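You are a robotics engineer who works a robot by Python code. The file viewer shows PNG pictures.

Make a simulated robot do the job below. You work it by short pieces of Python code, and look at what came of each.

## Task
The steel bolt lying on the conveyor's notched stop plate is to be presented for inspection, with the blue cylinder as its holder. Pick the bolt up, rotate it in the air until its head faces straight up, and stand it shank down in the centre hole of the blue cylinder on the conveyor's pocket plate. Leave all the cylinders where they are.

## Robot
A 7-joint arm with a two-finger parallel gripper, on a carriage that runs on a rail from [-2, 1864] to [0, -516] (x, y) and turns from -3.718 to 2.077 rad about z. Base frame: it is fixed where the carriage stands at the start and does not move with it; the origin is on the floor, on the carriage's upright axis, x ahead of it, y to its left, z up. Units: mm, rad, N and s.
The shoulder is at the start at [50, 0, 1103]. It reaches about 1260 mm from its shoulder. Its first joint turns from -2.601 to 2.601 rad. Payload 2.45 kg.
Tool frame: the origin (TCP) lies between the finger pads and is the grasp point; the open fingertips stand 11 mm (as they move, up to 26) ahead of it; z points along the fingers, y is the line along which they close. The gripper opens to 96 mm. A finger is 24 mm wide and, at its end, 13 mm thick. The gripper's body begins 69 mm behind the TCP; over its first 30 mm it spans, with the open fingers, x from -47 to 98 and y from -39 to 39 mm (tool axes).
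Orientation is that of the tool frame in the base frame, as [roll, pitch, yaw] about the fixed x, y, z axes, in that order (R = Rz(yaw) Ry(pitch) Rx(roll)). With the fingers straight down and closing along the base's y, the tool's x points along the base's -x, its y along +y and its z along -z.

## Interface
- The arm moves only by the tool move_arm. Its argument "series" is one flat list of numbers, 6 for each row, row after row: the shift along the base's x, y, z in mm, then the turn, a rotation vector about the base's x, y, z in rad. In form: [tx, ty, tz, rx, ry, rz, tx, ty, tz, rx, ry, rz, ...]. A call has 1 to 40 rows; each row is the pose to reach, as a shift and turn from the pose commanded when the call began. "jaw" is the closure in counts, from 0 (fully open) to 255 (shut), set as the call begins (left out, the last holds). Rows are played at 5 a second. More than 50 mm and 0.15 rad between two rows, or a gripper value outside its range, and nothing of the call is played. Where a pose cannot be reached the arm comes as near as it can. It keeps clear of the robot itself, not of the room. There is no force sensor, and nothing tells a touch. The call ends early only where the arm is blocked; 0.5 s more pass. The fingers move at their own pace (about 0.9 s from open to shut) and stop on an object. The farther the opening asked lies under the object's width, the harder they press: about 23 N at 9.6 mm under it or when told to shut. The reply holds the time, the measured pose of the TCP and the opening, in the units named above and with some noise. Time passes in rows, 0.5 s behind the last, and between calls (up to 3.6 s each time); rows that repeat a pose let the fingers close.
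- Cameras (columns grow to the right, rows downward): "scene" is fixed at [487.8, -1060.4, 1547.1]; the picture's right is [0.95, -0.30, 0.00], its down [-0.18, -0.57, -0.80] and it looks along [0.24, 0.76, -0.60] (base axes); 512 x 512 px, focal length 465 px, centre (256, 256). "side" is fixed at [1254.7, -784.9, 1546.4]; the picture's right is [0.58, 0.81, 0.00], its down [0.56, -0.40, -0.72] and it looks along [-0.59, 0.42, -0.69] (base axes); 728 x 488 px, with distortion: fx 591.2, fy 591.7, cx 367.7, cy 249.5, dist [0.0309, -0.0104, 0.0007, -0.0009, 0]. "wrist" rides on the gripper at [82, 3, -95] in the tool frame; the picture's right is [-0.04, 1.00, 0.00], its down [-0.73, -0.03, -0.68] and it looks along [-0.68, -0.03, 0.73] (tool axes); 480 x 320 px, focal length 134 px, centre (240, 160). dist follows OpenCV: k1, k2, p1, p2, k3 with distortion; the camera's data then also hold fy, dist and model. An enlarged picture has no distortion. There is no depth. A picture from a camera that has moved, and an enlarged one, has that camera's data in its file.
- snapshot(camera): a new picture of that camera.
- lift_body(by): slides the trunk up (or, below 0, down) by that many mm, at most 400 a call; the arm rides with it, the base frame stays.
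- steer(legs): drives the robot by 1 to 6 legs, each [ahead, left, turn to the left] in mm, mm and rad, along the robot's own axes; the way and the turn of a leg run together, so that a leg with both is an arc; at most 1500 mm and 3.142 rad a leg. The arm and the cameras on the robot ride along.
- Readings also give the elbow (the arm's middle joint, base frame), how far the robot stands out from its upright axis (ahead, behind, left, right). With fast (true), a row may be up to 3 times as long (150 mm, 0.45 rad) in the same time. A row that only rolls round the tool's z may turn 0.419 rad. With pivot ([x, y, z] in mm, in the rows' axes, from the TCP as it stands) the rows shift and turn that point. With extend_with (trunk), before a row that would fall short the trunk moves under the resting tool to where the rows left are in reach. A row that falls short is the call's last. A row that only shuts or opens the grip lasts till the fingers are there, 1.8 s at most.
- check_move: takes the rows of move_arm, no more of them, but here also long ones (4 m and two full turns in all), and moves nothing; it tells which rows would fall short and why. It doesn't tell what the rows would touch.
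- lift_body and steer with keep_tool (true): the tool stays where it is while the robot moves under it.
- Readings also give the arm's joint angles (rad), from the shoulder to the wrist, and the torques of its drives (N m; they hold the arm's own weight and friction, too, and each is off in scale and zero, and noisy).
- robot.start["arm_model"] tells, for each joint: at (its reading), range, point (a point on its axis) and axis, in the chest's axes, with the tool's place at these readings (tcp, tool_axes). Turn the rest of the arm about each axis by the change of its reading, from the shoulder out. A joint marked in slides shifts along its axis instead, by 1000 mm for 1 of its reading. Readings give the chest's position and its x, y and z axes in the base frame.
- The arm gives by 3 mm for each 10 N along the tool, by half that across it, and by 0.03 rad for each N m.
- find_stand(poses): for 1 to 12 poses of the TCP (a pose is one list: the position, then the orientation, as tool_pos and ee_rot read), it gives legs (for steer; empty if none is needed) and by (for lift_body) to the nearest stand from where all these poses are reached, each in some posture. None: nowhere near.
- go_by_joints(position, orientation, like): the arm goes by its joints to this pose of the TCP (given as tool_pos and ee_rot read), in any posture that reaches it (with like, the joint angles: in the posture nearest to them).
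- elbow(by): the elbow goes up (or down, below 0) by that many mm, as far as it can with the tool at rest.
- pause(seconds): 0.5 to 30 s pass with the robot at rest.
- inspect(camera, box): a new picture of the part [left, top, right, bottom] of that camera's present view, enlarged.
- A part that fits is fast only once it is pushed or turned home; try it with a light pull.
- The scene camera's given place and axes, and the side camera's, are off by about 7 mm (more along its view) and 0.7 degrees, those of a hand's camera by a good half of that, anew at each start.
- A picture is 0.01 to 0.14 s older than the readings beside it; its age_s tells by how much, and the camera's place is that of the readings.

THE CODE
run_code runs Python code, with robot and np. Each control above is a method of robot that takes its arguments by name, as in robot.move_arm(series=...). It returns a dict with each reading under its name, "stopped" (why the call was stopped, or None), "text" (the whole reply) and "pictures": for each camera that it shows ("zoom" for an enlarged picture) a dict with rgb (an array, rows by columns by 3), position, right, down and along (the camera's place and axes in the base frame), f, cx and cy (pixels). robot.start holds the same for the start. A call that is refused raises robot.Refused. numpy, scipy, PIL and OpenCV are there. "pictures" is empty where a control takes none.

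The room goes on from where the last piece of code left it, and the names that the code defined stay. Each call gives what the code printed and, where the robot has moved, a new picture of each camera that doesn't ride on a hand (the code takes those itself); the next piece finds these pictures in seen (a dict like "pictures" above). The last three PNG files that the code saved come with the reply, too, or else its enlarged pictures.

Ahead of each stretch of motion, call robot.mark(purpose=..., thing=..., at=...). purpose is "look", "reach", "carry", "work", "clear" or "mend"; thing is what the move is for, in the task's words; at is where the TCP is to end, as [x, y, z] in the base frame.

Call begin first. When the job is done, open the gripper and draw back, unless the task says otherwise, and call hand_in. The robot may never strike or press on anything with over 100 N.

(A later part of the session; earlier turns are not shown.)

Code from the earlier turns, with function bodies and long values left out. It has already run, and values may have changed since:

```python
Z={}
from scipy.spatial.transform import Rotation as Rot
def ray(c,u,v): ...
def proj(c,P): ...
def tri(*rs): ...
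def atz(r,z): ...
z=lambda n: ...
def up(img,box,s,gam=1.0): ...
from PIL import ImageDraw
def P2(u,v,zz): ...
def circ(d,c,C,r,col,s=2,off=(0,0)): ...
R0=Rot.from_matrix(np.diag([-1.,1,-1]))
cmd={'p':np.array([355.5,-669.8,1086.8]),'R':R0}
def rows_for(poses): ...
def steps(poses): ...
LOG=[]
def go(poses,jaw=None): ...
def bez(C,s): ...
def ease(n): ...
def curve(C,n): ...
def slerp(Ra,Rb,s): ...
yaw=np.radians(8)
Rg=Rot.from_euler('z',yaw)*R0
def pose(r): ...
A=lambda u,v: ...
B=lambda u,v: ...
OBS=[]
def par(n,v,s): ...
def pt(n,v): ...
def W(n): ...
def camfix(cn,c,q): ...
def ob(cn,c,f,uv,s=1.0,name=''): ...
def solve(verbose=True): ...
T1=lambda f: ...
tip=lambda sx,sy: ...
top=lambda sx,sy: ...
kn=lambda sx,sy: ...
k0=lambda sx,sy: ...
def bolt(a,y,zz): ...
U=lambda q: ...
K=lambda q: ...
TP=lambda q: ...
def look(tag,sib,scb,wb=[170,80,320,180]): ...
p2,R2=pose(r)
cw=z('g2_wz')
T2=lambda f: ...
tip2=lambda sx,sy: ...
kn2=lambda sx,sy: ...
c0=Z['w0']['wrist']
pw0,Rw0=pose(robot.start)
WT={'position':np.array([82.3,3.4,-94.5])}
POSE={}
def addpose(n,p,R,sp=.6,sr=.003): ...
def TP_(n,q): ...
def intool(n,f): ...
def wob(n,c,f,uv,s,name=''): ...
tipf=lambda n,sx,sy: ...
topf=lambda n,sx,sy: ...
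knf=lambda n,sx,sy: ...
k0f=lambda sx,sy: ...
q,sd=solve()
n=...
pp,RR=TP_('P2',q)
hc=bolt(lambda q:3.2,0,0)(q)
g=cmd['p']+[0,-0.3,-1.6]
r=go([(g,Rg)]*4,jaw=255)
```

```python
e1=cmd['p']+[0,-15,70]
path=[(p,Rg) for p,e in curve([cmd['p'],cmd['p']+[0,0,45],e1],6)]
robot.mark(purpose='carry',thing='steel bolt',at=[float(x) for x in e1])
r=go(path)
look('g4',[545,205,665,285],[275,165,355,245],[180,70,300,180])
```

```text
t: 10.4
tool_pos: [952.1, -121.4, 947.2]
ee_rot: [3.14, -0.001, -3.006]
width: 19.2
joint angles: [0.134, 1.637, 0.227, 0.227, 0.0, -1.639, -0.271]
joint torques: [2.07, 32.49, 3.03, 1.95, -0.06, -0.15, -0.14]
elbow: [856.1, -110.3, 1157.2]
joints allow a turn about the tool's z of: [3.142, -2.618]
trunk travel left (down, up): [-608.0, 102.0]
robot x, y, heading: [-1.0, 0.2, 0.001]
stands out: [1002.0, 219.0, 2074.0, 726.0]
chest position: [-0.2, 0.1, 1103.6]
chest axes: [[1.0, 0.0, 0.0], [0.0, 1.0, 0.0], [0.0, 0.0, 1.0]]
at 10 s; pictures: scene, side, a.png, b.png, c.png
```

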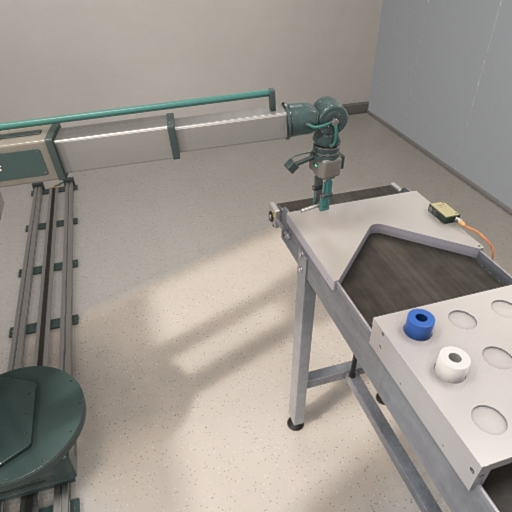

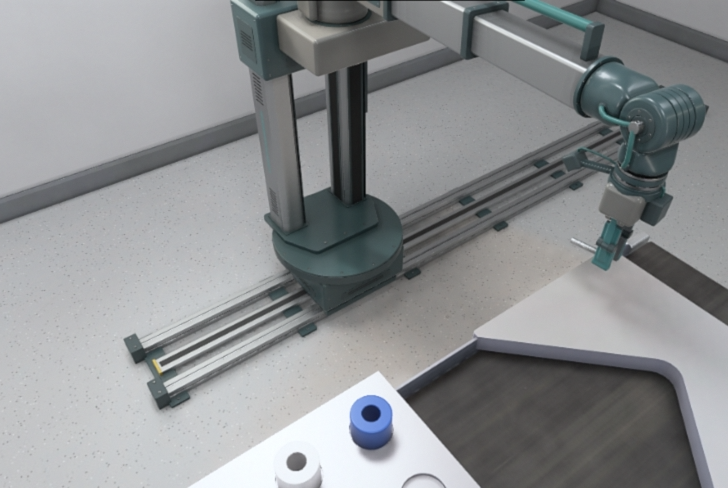

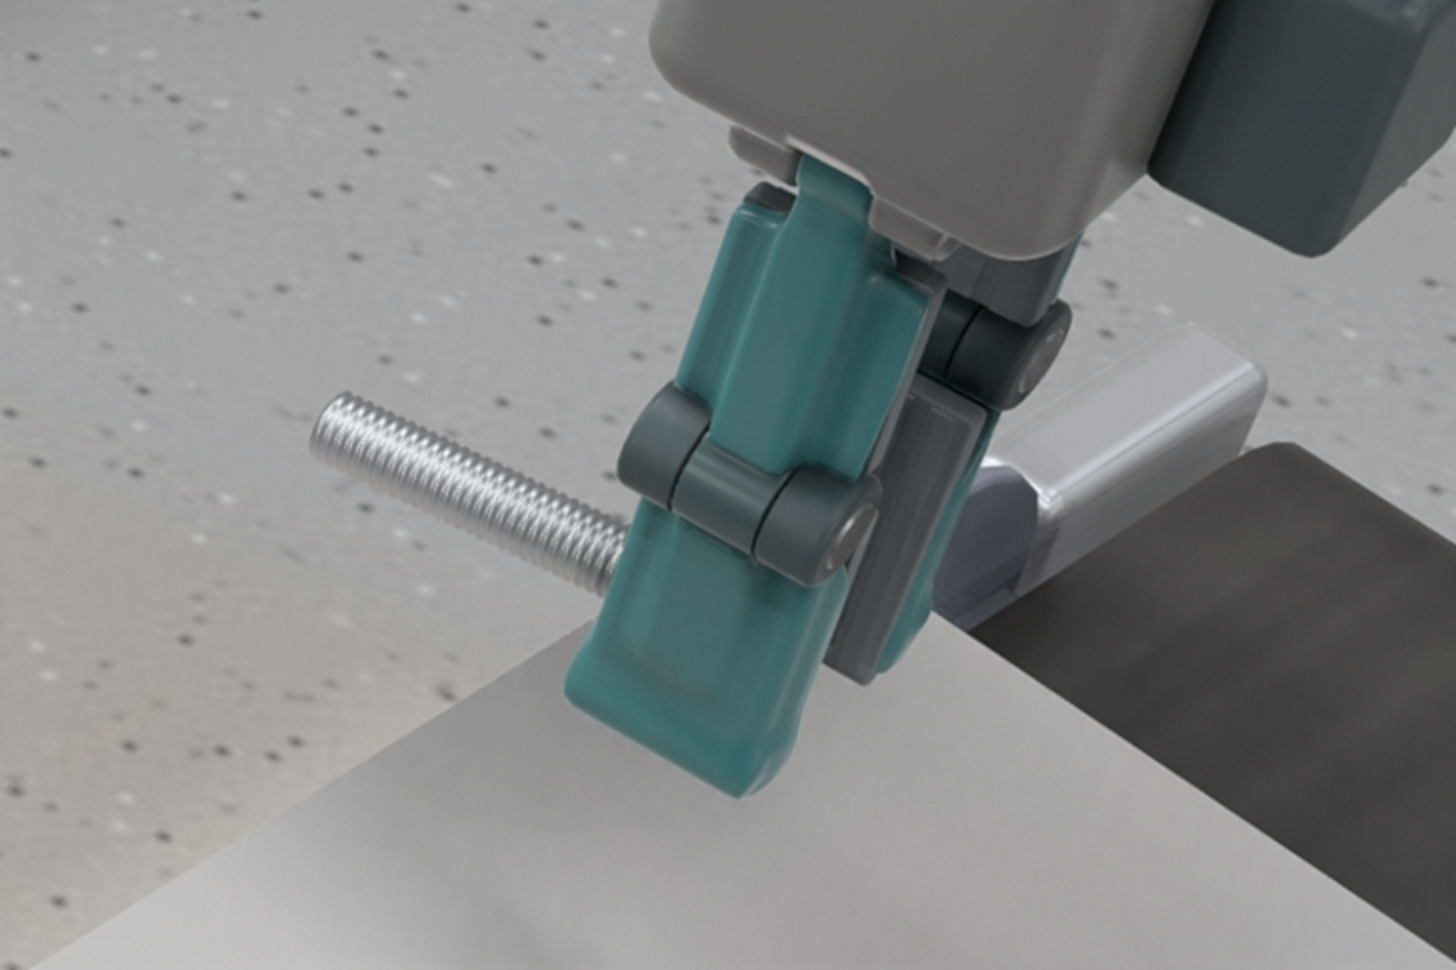

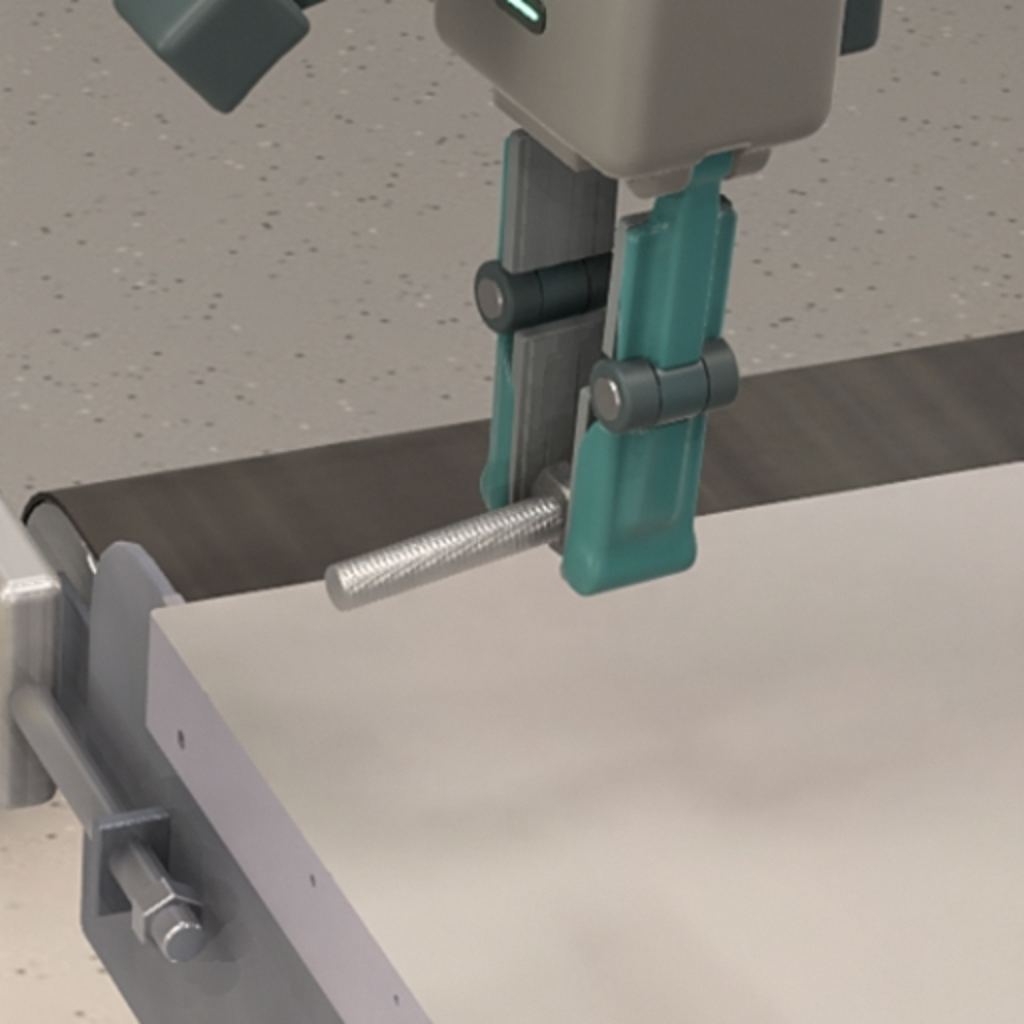

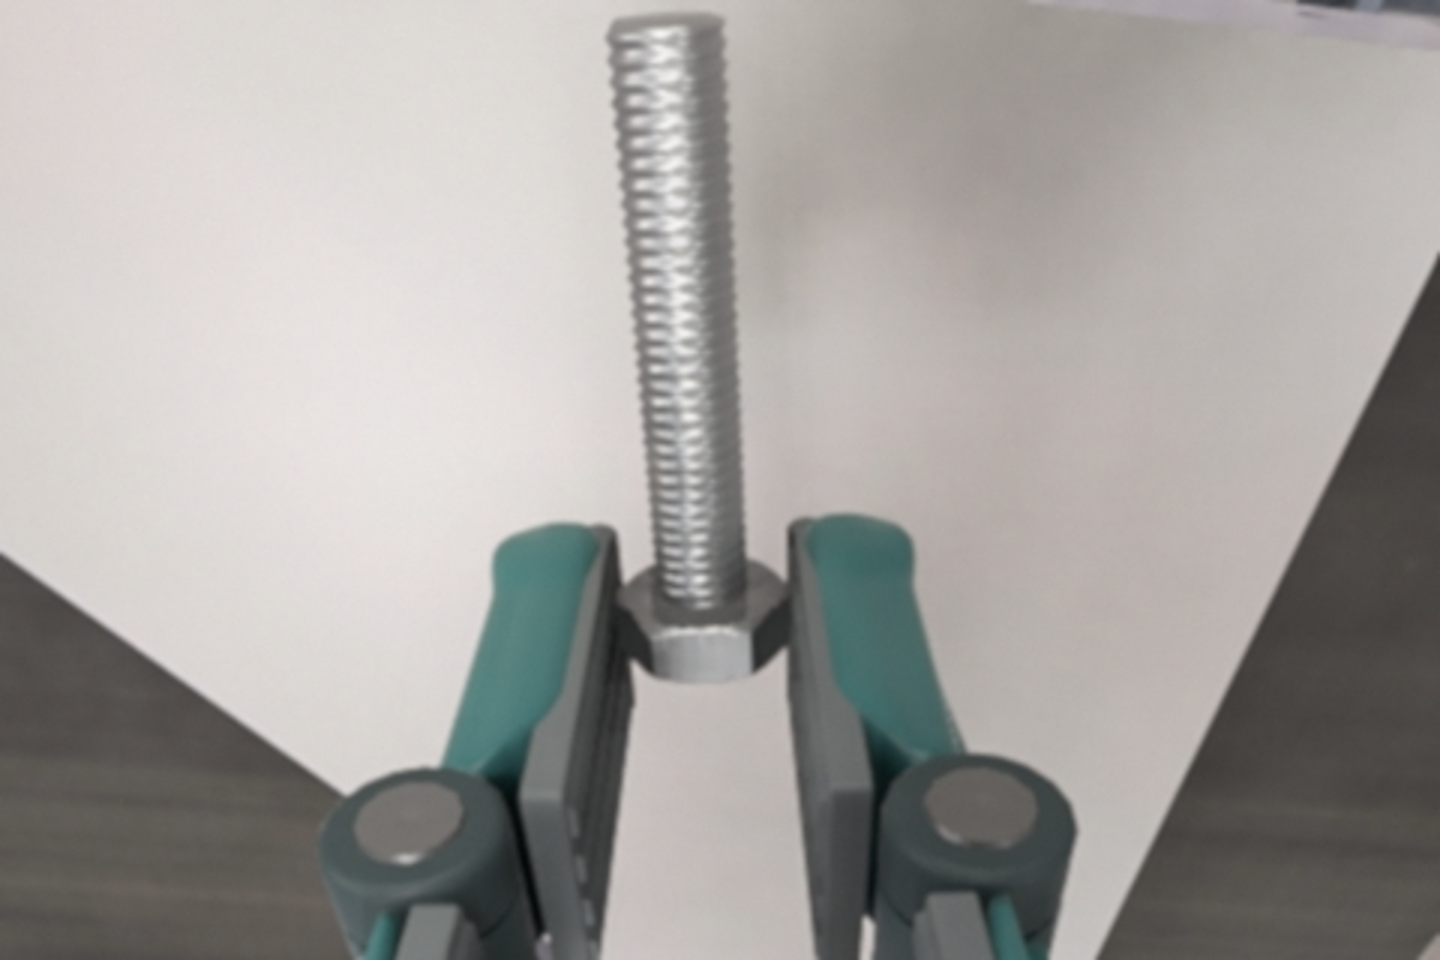

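```python
tipT=np.array([57.5,0,21.8])
Rp=Rot.from_euler('z',yaw)*Rot.from_euler('y',np.radians(-85.3))*R0
cb=W('cb')(q)
hov=cb+[0,0,20]-Rp.apply(tipT)
print(hov)
def sm(x): x=np.clip(x,0,1); return x
path=[(p,slerp(Rg,Rp,sm(e))) for p,e in curve([cmd['p'],cmd['p']+[0,-90,70],hov+[0,110,50],hov],24)]
print(steps(path))
for p,R in path[::2]:
    wc=p-R.apply([0,0,216]);a=wc-[50,0,1103];a/=np.linalg.norm(a)
    print(p,'tip',p+R.apply(tipT),'cam',p+R.apply([100,0,-85]),'bend',round(np.degrees(np.arccos(a@R.apply([0,0,1])))))
ck=robot.check_move(series=rows_for(path));print(ck['text'])
if 'every row is in reach' in ck['text']:
    robot.mark(purpose='carry',thing='steel bolt',at=[float(x) for x in hov])
    r=go(path)
    look('h1',[282,325,462,445],[375,250,465,340],[165,40,315,170])
```

```text
[ 944.22 -566.53 1016.52]
(np.float64(30.158281197120488), 0.09716146888121298)
[ 953.48 -125.29  949.8 ] tip [ 896.68 -133.28  927.64] cam [ 853.92 -139.29 1034.17] bend 94
[ 953.42 -138.08  958.76] tip [ 897.79 -145.9   933.74] cam [ 849.78 -152.64 1037.96] bend 91
[ 953.08 -164.23  973.75] tip [ 900.12 -171.68  943.39] cam [ 842.33 -179.8  1042.42] bend 87
[ 952.32 -203.16  991.13] tip [ 903.97 -209.95  953.74] cam [ 833.29 -219.88 1043.84] bend 81
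[ 951.12 -252.57 1007.99] tip [ 909.66 -258.4   962.95] cam [ 825.04 -270.29 1039.82] bend 73
[ 949.63 -309.05 1022.16] tip [ 917.22 -313.6   970.1 ] cam [ 819.87 -327.28 1029.67] bend 65
[ 948.02 -368.51 1032.11] tip [ 926.18 -371.57  974.7 ] cam [ 819.27 -386.6  1014.18] bend 57
[ 946.53 -426.54 1036.83] tip [ 935.68 -428.06  976.32] cam [ 823.36 -443.85  994.95] bend 51
[ 945.35 -478.74 1036.04] tip [ 944.68 -478.83  974.55] cam [ 830.86 -494.83  973.92] bend 48
[ 944.6  -521.   1030.56] tip [ 952.28 -519.92  969.56] cam [ 839.61 -535.76  953.19] bend 48
[ 944.28 -550.16 1022.93] tip [ 957.79 -548.26  962.97] cam [ 847.22 -563.8   935.64] bend 48
[ 944.22 -564.72 1017.33] tip [ 960.7  -562.41  958.13] cam [ 851.63 -577.74  925.22] bend 49
every row is in reach
t: 15.6
tool_pos: [945.5, -566.2, 1018.0]
ee_rot: [3.118, 1.489, -3.021]
width: 19.2
joint angles: [0.719, 1.496, 0.223, 0.223, 1.529, -0.857, -1.599]
joint torques: [1.2, 32.64, -4.05, -3.22, 1.36, -0.06, 0.0]
elbow: [658.3, -529.3, 1043.1]
joints allow a turn about the tool's z of: [4.538, -1.396]
trunk travel left (down, up): [-608.0, 102.0]
robot x, y, heading: [-1.0, 0.2, 0.001]
stands out: [974.0, 218.0, 2074.0, 726.0]
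chest position: [-0.2, 0.1, 1103.7]
chest axes: [[1.0, 0.0, 0.0], [0.0, 1.0, 0.0], [0.0, 0.0, 1.0]]
at 16 s; pictures: scene, side, a.png, b.png, c.png
```

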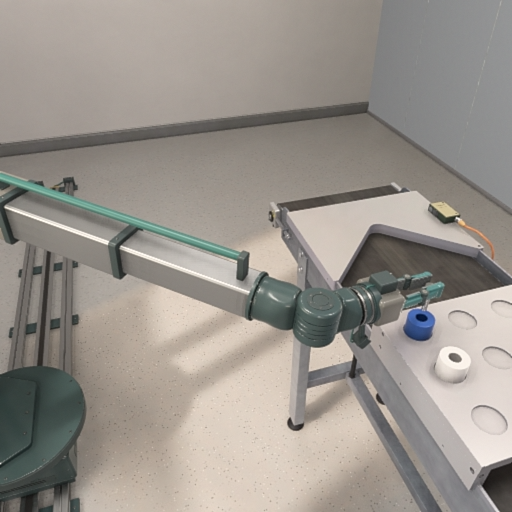

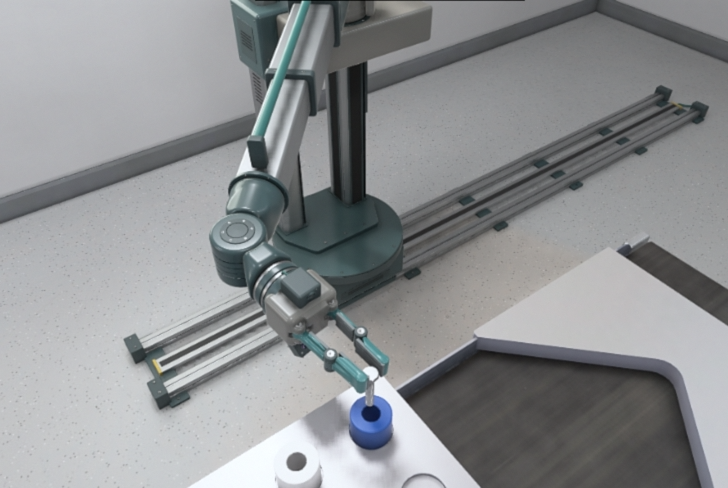

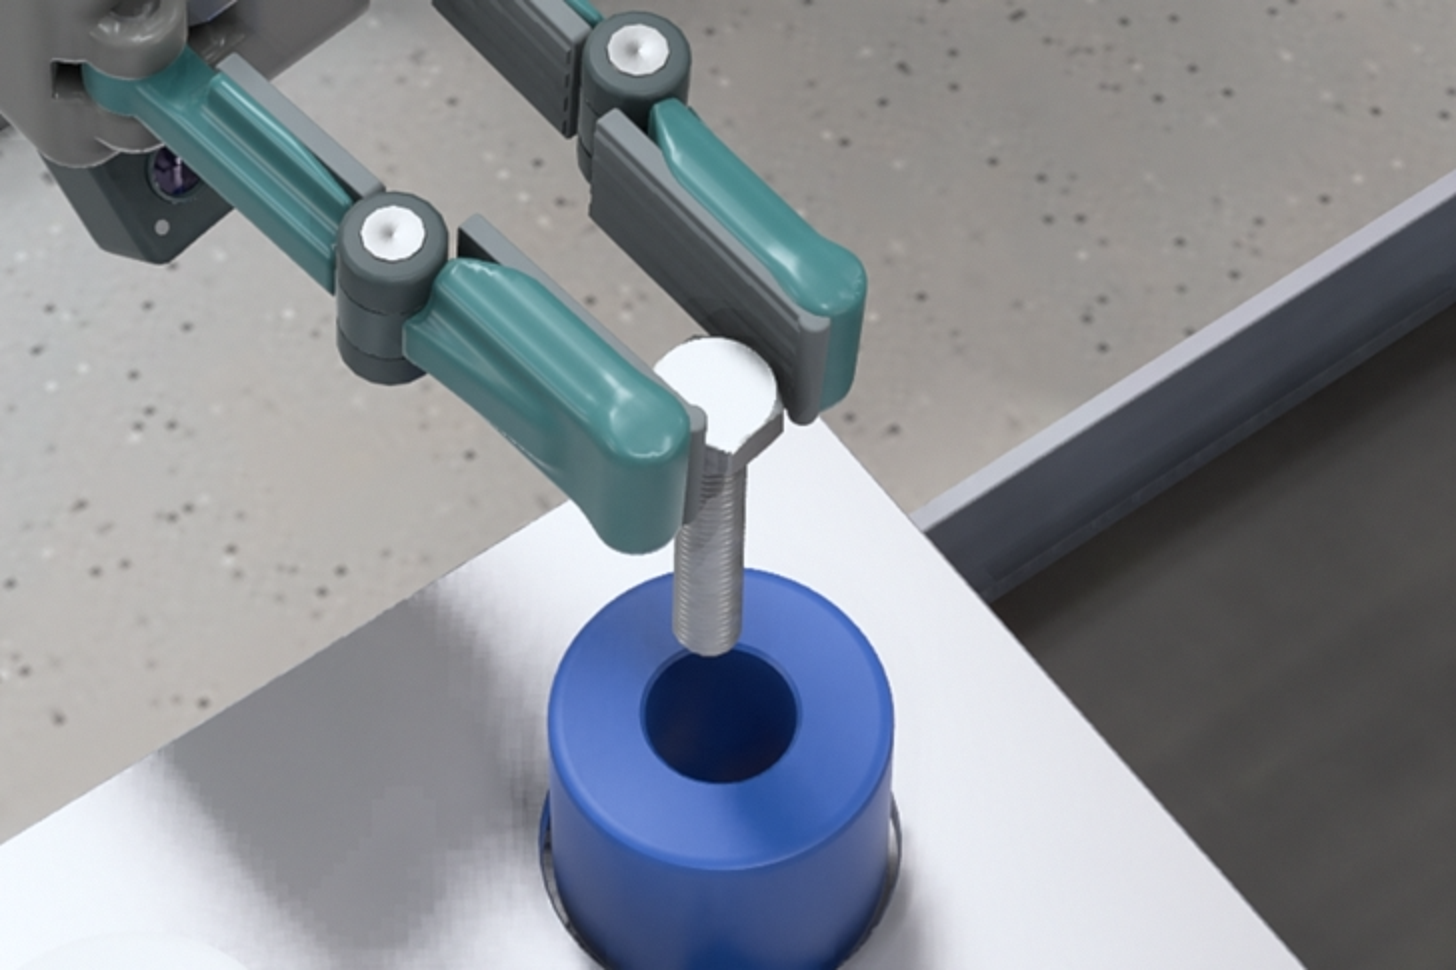

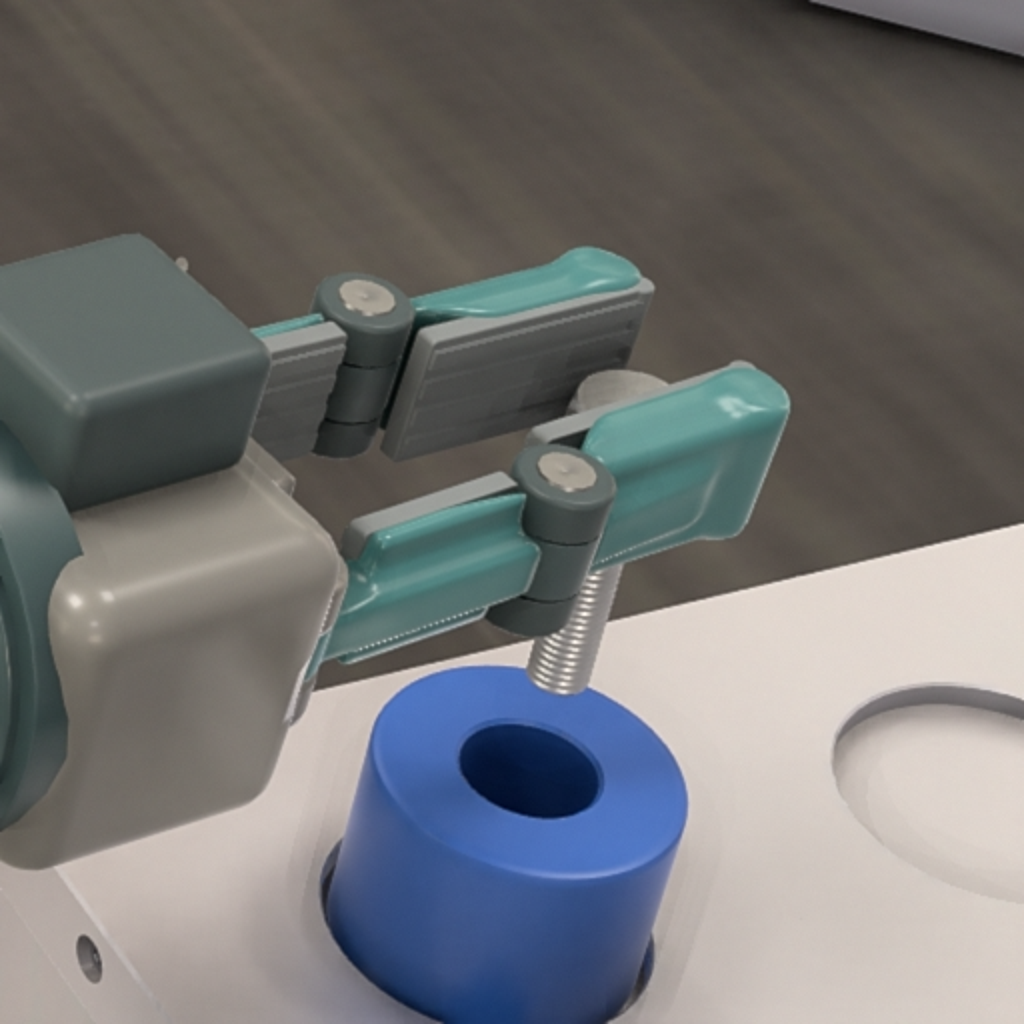

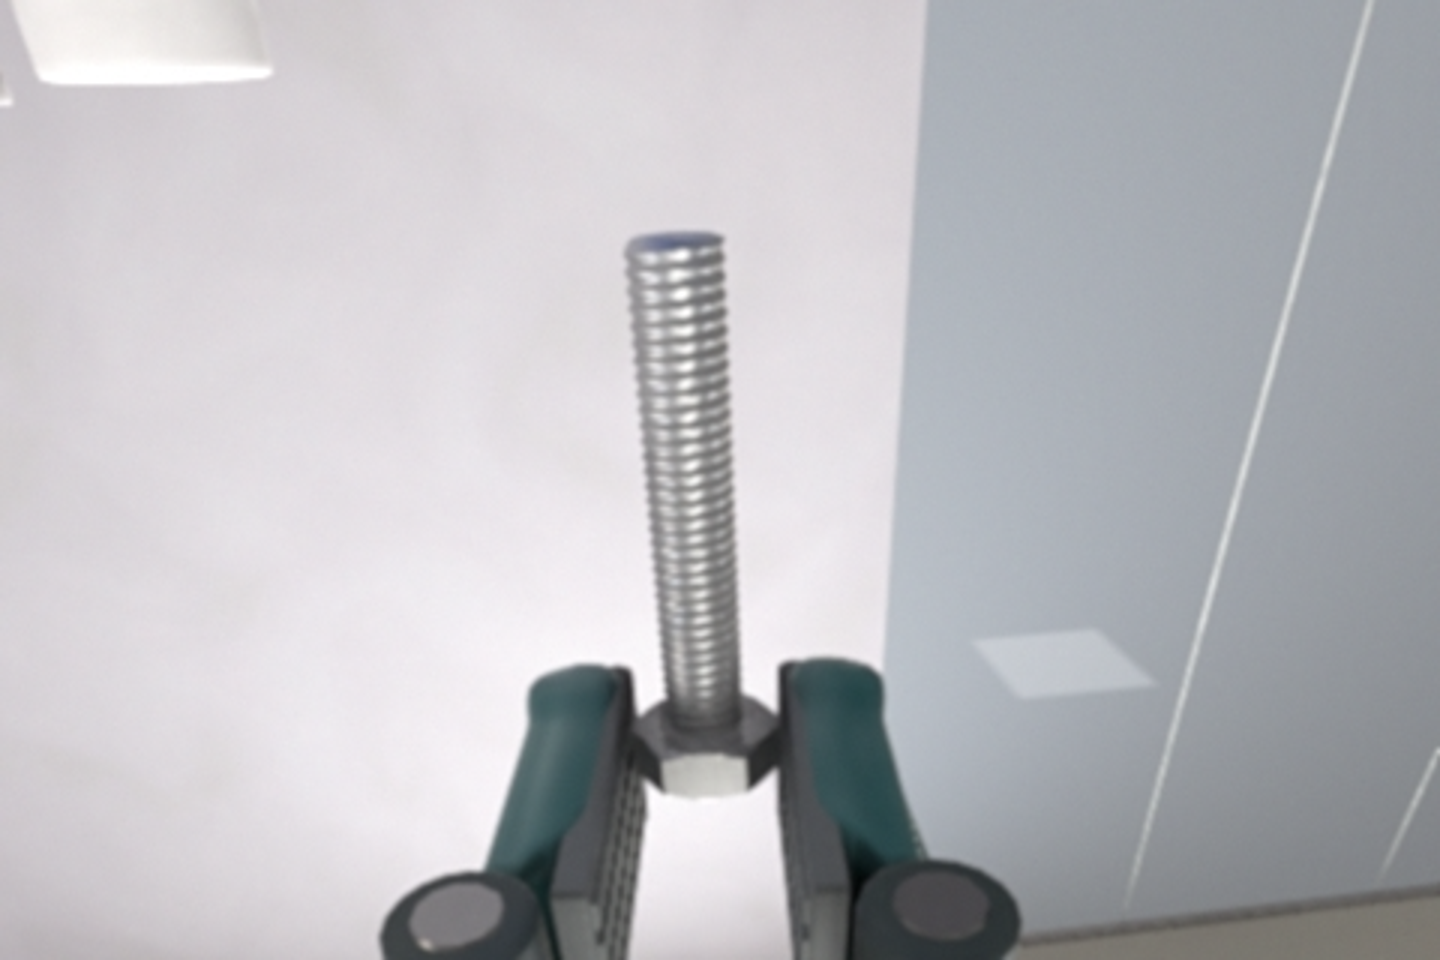

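```python
rh=r
look('h2',[312,350,432,430],[390,262,465,337],[150,0,330,160])
```

```text
at 16 s; pictures: a.png, b.png, c.png
```

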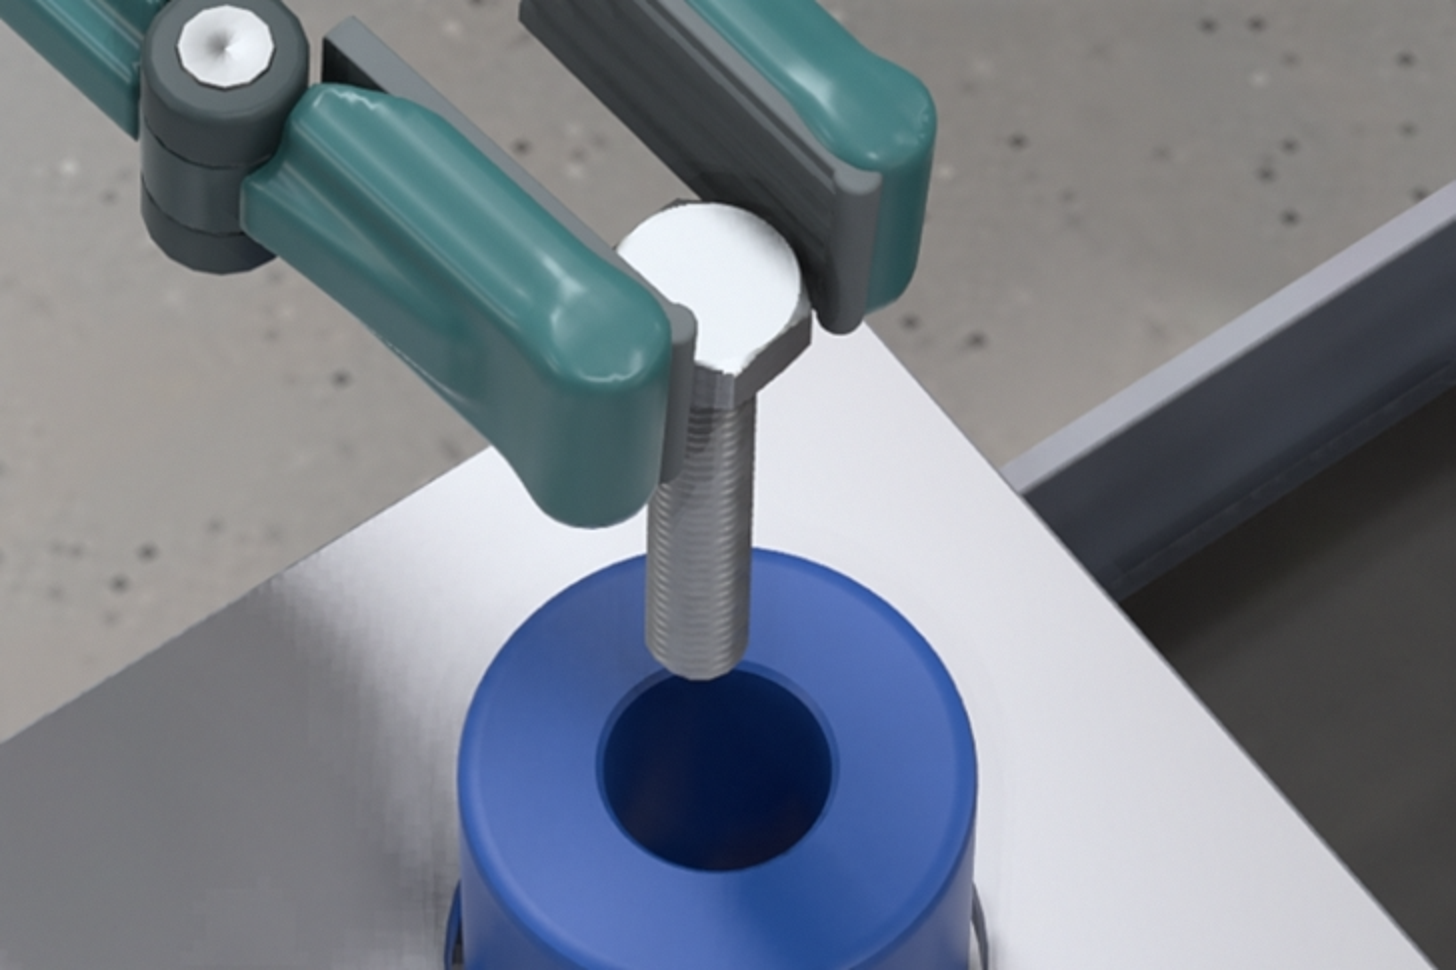

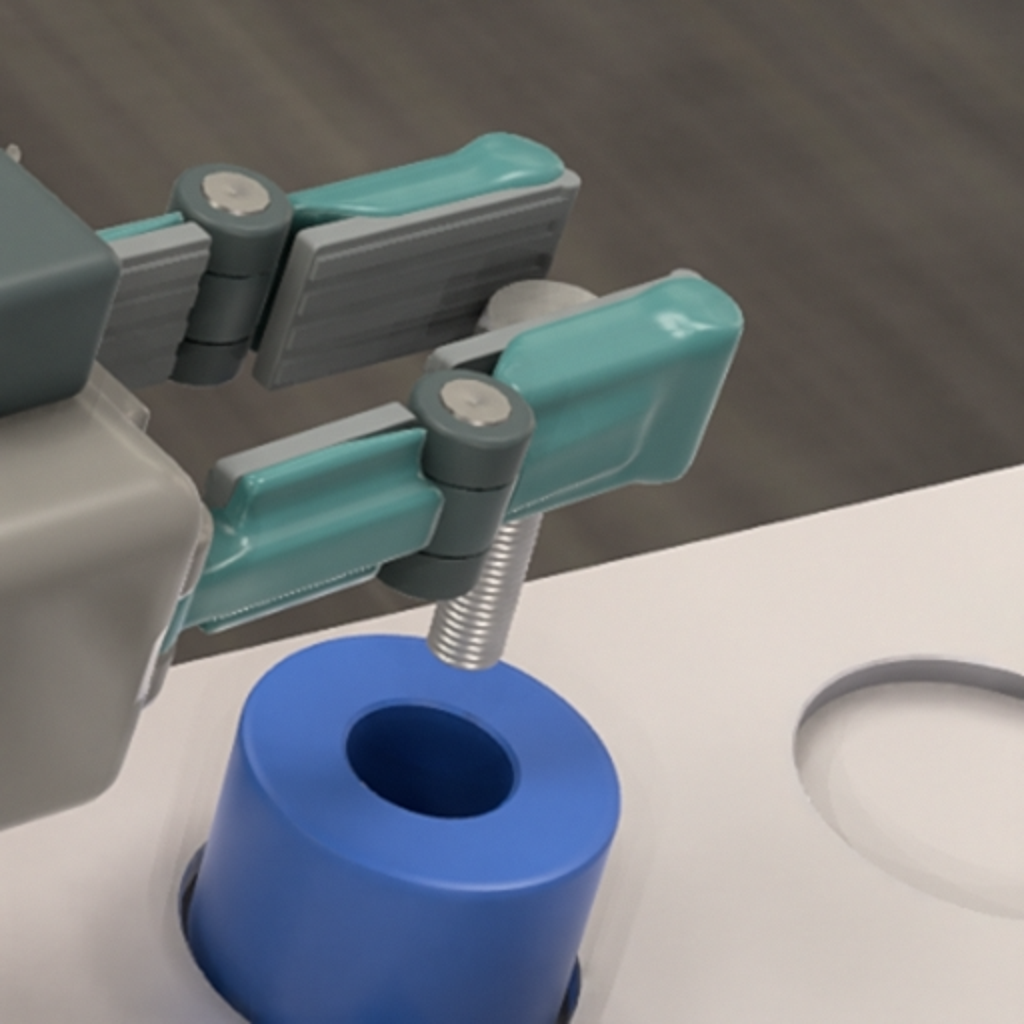

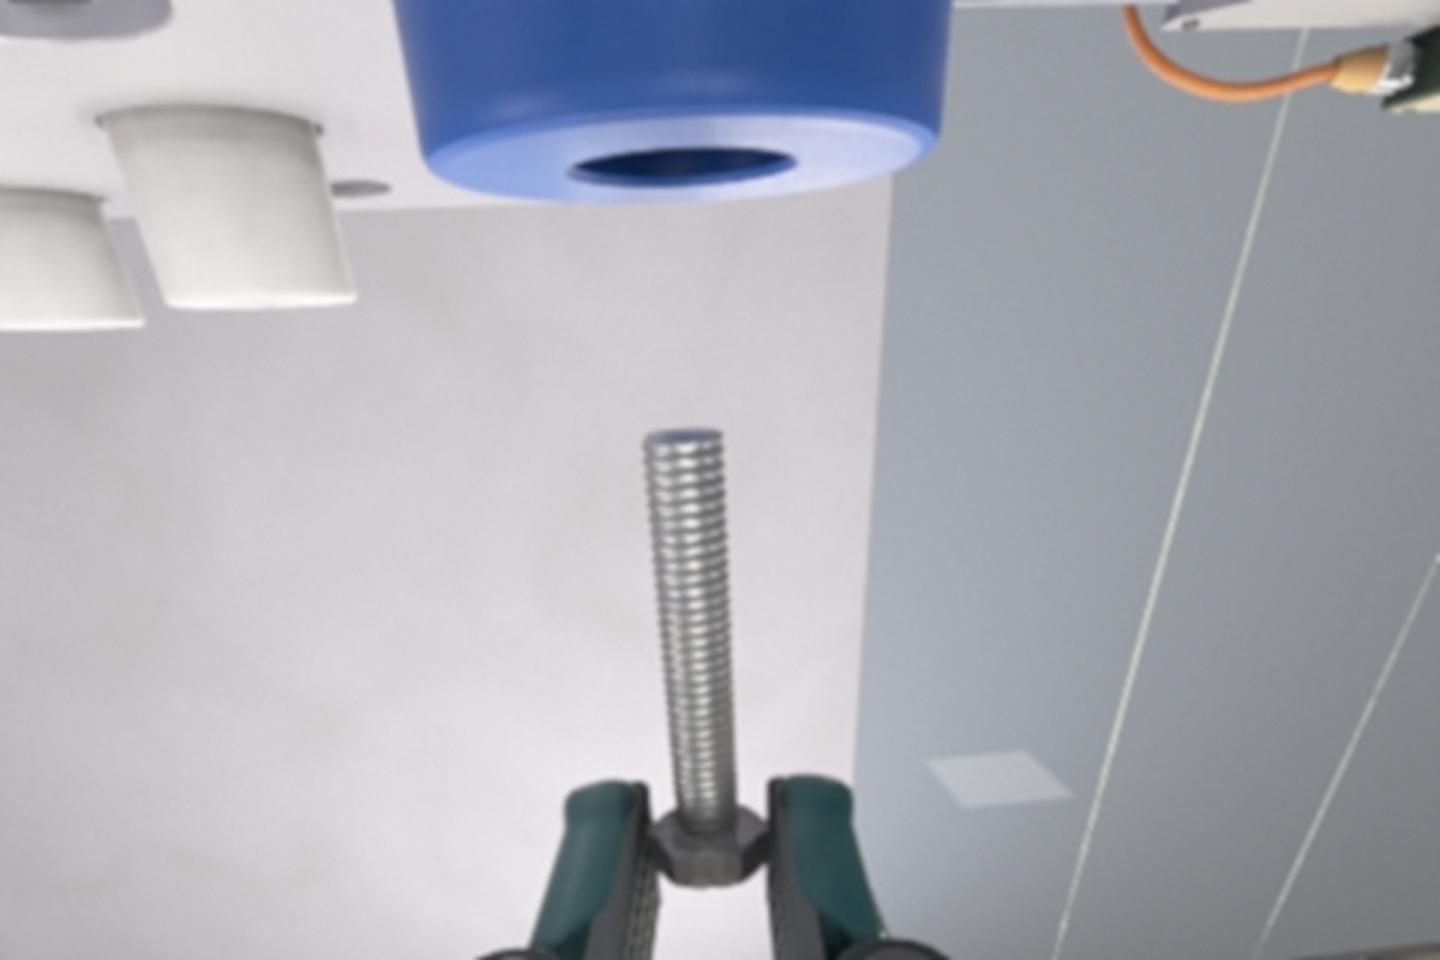

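```python
addpose('P4',*pose(LOG[3]));addpose('P5',*pose(rh),sp=.8)
par('ky2',23,3);par('kz2',-25,4)
pt('hu',[7.3,0,18]);par('ay',0,.05);par('az',.08,.05)
def axT(q):
    a=np.array([1,q['ay'],q['az']]);return a/np.linalg.norm(a)
def bT(a,y=0,zz=0):
    def f(q):
        ax=axT(q);ey=np.array([0,1,0.]);ey=ey-ax*(ey@ax);ez=np.cross(ax,ey)
        return W('hu')(q)-a(q)*ax+y*q['bR']*ey-zz*q['bR']*ez
    return f
HT=lambda q:6.4
k2=lambda n,sx,sy:intool(n,lambda q:[sx*q['kx'],sy*q['ky2'],q['kz2']])
n='P5'
for cn,c,L,s in [('side',z('h2_si'),[(intool(n,bT(HT)),(706.5,287)),(intool(n,bT(TP)),(697,640)),(k2(n,-1,-1),(226,46)),(W('cb'),(717.5,765))],2),
               ('side',z('h1_si'),[(k2(n,-1,-1),(392,232)),(k2(n,-1,1),(638,49))],2),
               ('scene',z('h2_sc'),[(k2(n,-1,1),(236,193)),(k2(n,-1,-1),(475,402)),(intool(n,bT(TP)),(465,646)),(W('cb'),(433,758))],2),
               ('side',z('g4_si'),[(k2('P4',-1,-1),(851,535)),(k2('P4',-1,1),(1040,360)),(intool('P4',bT(TP)),(331,424))],2),
               ('scene',z('g4_sc'),[(k2('P4',1,1),(490,298)),(k2('P4',1,-1),(607,400)),(intool('P4',bT(TP)),(340,588))],2)]:
    for f,uv in L: ob(cn,c,f,np.array(uv)/s,1,'h'+str(uv))
for f,uv in [(intool(n,bT(TP)),(683,437)),(W('cb'),(683,166))]: wob(n,z('h2_wz'),f,np.array(uv)/3,.8,'h'+str(uv))
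for f,uv in [(intool(n,bT(TP)),(675,243)),(k2(n,1,-1),(457,912)),(k2(n,1,1),(941,903)),(intool(n,bT(U,-.5,.866)),(663,760)),(intool(n,bT(U,.5,.866)),(748,757))]: wob(n,z('h1_wz'),f,np.array(uv)/3,1,'h'+str(uv))
n='P4'
for f,uv in [(intool(n,bT(TP)),(666,25)),(k2(n,1,-1),(408,821)),(k2(n,1,1),(981,806)),(intool(n,bT(U,-.5,.866)),(650,635)),(intool(n,bT(U,.5,.866)),(752,632))]: wob(n,z('g4_wz'),f,np.array(uv)/3,1.2,'g'+str(uv))
q,sd=solve()
for n in q: print(n,round(q[n],3),round(sd[n],3),end=' | ')
pp,RR=TP_('P5',q)
tipW=pp+RR.apply(bT(TP)(q));headW=pp+RR.apply(bT(HT)(q))
print('\ntip',tipW,'head',headW,'cb',W('cb')(q),'tilt deg',np.degrees((headW-tipW)[:2]/57),'tip-cb',tipW-W('cb')(q))
# hole depth from the white cylinder and pocket depth
c=camfix('side',z('si_w'),q);im=up(c['rgb'],(120,290,250,410),8,0.8);d=ImageDraw.Draw(im)
for dep,col in ((38,'red'),(40,'green'),(42,'blue')): circ(d,c,W('cw')(q)-[0,0,dep],11,col,8,(120,290))
circ(d,c,W('cw')(q)-[0,0,.8],11,'orange',8,(120,290))
im.save('a.png')
c=camfix('scene',z('h2_sc'),q);im=up(c['rgb'],(0,0,512,512),2);d=ImageDraw.Draw(im)
for dep,col,rad in ((36,'red',27),(40,'green',27)):
    circ(d,c,W('cb')(q)-[0,0,dep],rad,col);circ(d,c,W('cb')(q)-[-80,0,dep],rad,col)
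circ(d,c,tipW,4.5,'red');circ(d,c,headW,8.3,'red')
im.save('b.png')
```

```text
res side (520.7, 202.5) [ 1.88 -1.49]
res wrist k0d [1.96 0.44]
res wrist (549, 562) [-0.23 -1.85]
res wrist h(748, 757) [-1.51 -0.41]
scenetx 1.25 2.844 | scenerx 0.003 0.002 | scenety 4.44 2.101 | scenery -0.005 0.002 | scenetz -4.726 1.712 | scenerz 0.001 0.003 | sidetx 5.806 1.818 | siderx 0.005 0.002 | sidety 2.165 1.89 | sidery -0.0 0.002 | sidetz -1.669 1.04 | siderz 0.001 0.001 | wristtx 1.121 0.299 | wristrx 0.008 0.003 | wristty 0.941 0.727 | wristry 0.004 0.003 | wristtz 8.441 0.758 | wristrz -0.002 0.002 | hw 11.905 0.118 | w1 22.101 0.141 | zt1 21.778 0.948 | wt1 23.397 0.208 | zp1 -21.089 0.954 | kx 13.377 0.13 | ky1 34.834 0.153 | kz1 -24.85 0.926 | ky0 61.063 0.234 | kz0 -39.741 1.019 | bux 945.787 0.416 | buy -109.711 0.477 | buz 863.773 0.995 | byaw 0.141 0.006 | bp 0.076 0.007 | bL 50.613 0.21 | bR 9.737 0.099 | bk 4.748 0.146 | cox 899.547 0.523 | coy -18.756 0.921 | coz 856.043 1.36 | cbx 961.762 0.758 | cby -563.163 0.594 | cbz 936.318 0.748 | cwx 961.8 0.913 | cwy -663.18 0.652 | cwz 936.328 0.919 | P0dtx 0.038 0.595 | P0drx -0.001 0.003 | P0dty 0.077 0.563 | P0dry 0.001 0.003 | P0dtz -0.056 0.58 | P0drz -0.0 0.003 | P1dtx -0.556 0.377 | P1drx -0.003 0.003 | P1dty 0.215 0.439 | P1dry -0.001 0.002 | P1dtz -0.367 0.392 | P1drz 0.001 0.002 | P2dtx 0.36 0.393 | P2drx 0.001 0.003 | P2dty 0.738 0.468 | P2dry -0.0 0.003 | P2dtz 0.118 0.408 | P2drz -0.001 0.003 | P4dtx 0.005 0.377 | P4drx 0.001 0.003 | P4dty -1.226 0.506 | P4dry 0.0 0.003 | P4dtz 0.268 0.419 | P4drz 0.001 0.003 | P5dtx 0.089 0.678 | P5drx -0.001 0.002 | P5dty -0.015 0.619 | P5dry -0.001 0.003 | P5dtz 0.078 0.683 | P5drz -0.004 0.003 | ky2 22.083 0.101 | kz2 -23.591 0.923 | hux 7.458 0.251 | huy -0.321 0.18 | huz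 16.571 0.925 | ay -0.007 0.004 | az 0.066 0.006 | 
tip [ 960.7  -564.76  958.7 ] head [ 961.48 -564.24 1015.71] cb [ 961.76 -563.16  936.32] tilt deg [0.78 0.52] tip-cb [-1.06 -1.6  22.38]
at 16 s; pictures: a.png, b.png
```

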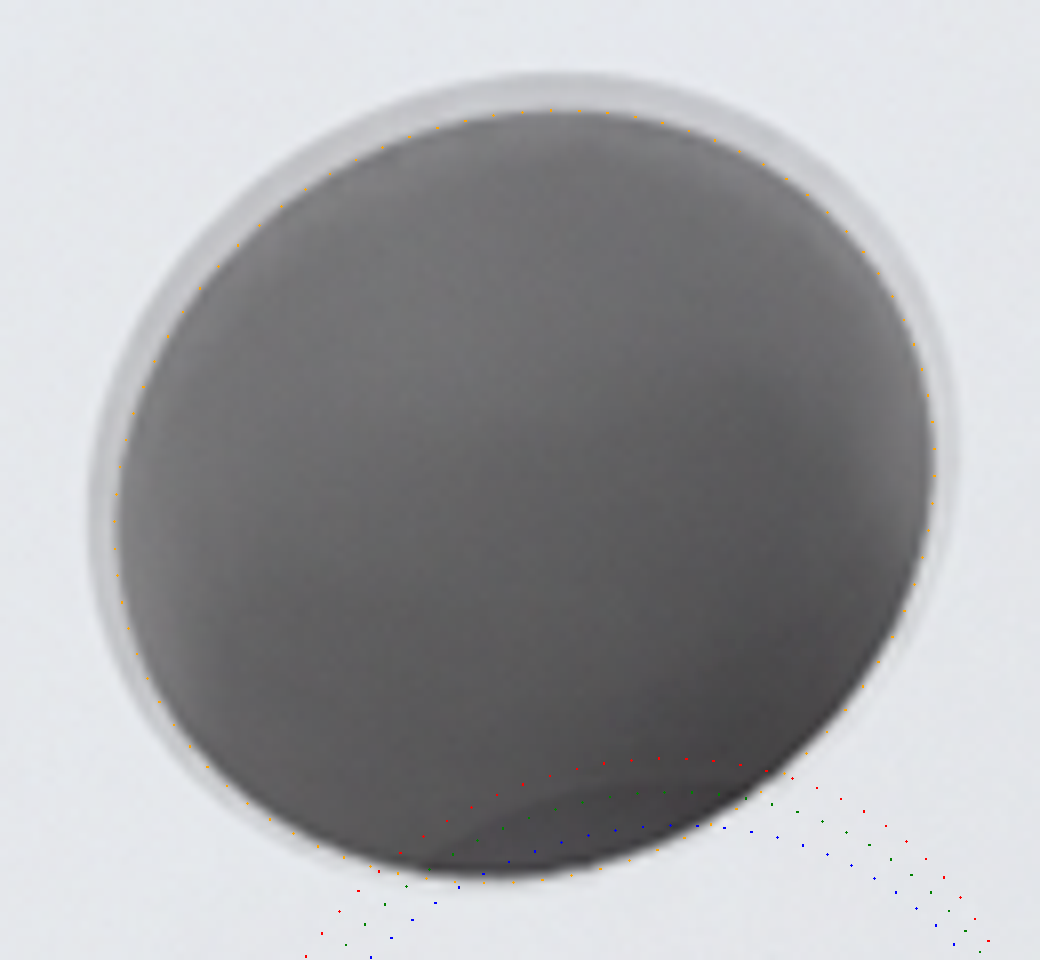

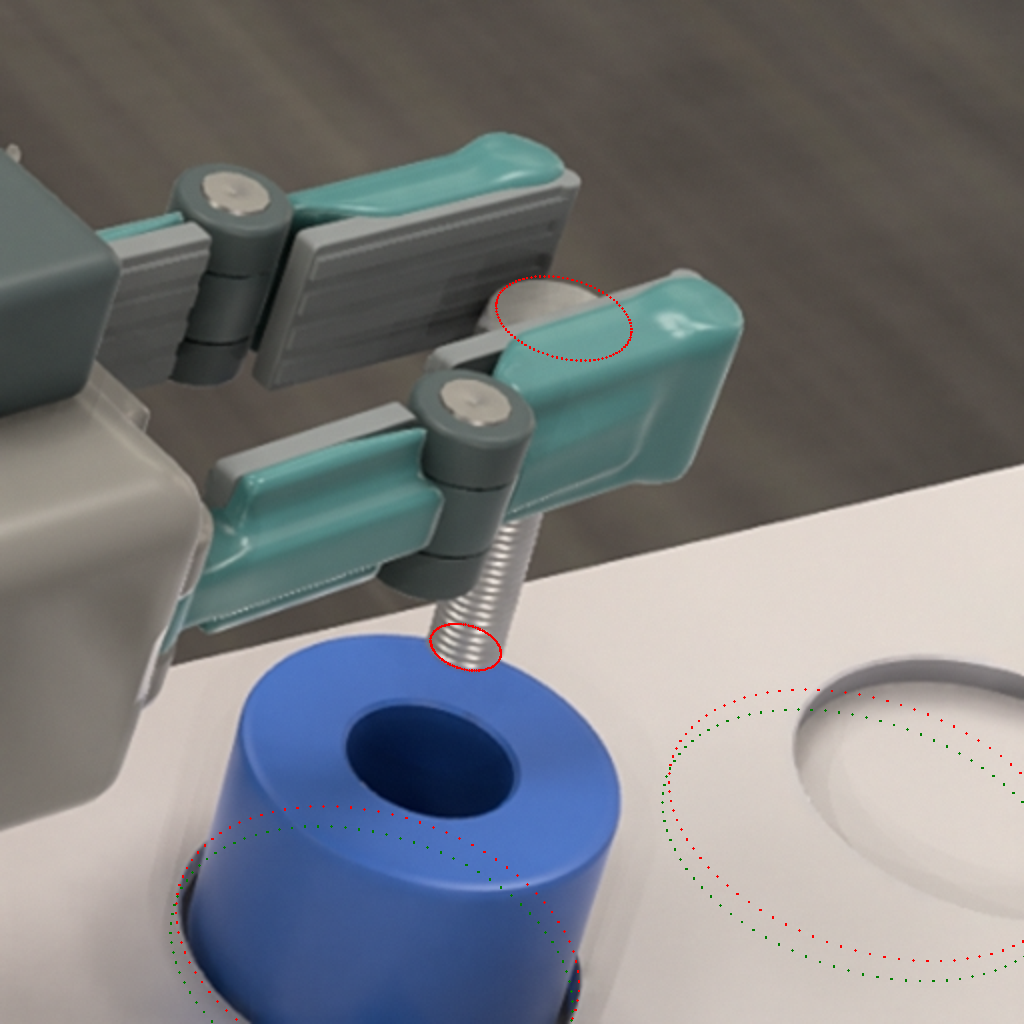

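```python
pc,_=tri(ray(camfix('side',z('si_p'),q),73,267),ray(camfix('scene',z('sc_p'),q),143,314));print('pocket plate corner',pc)
dR=Rot.from_rotvec(np.radians([0.5,-0.3,0]))
Rp2=dR*cmd['R']
tT=bT(TP)(q)
shift=(W('cb')(q)-[0,0,39.0])-tipW-(dR.apply(RR.apply(tT))-RR.apply(tT))
g=cmd['p']+shift;print(shift,g,'cam front',g+Rp2.apply([82,0,-78]))
assert (g+Rp2.apply([82,0,-78]))[0]<pc[0]-15
a=cmd['p'].copy();Ra=cmd['R']
path=[]
for e in ease(10):
    k=min(1,e/0.3)
    path.append((a+shift*[k,k,e],slerp(Ra,Rp2,k)))
robot.mark(purpose='carry',thing='steel bolt',at=[float(x) for x in g])
r=go(path);r6=r
look('i1',[312,370,432,450],[385,280,460,355],[165,70,315,170])
```

```text
pocket plate corner [ 900.07 -505.99  899.89]
[  0.75   1.08 -61.48] [ 944.97 -565.45  955.04] cam front [ 861.73 -576.54  879.17]
t: 17.8
tool_pos: [945.4, -564.1, 955.6]
ee_rot: [3.025, 1.491, -3.118]
width: 19.2
joint angles: [0.717, 1.428, 0.227, 0.227, 1.593, -0.855, -1.684]
joint torques: [2.02, 32.42, -5.73, -3.79, 1.19, -0.25, -0.03]
elbow: [658.0, -531.6, 986.7]
joints allow a turn about the tool's z of: [4.712, -1.222]
trunk travel left (down, up): [-608.0, 102.0]
robot x, y, heading: [-1.0, 0.2, 0.001]
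stands out: [976.0, 219.0, 2074.0, 726.0]
chest position: [-0.2, 0.1, 1103.7]
chest axes: [[1.0, 0.0, 0.0], [0.0, 1.0, 0.0], [0.0, 0.0, 1.0]]
at 18 s; pictures: scene, side, a.png, b.png, c.png
```

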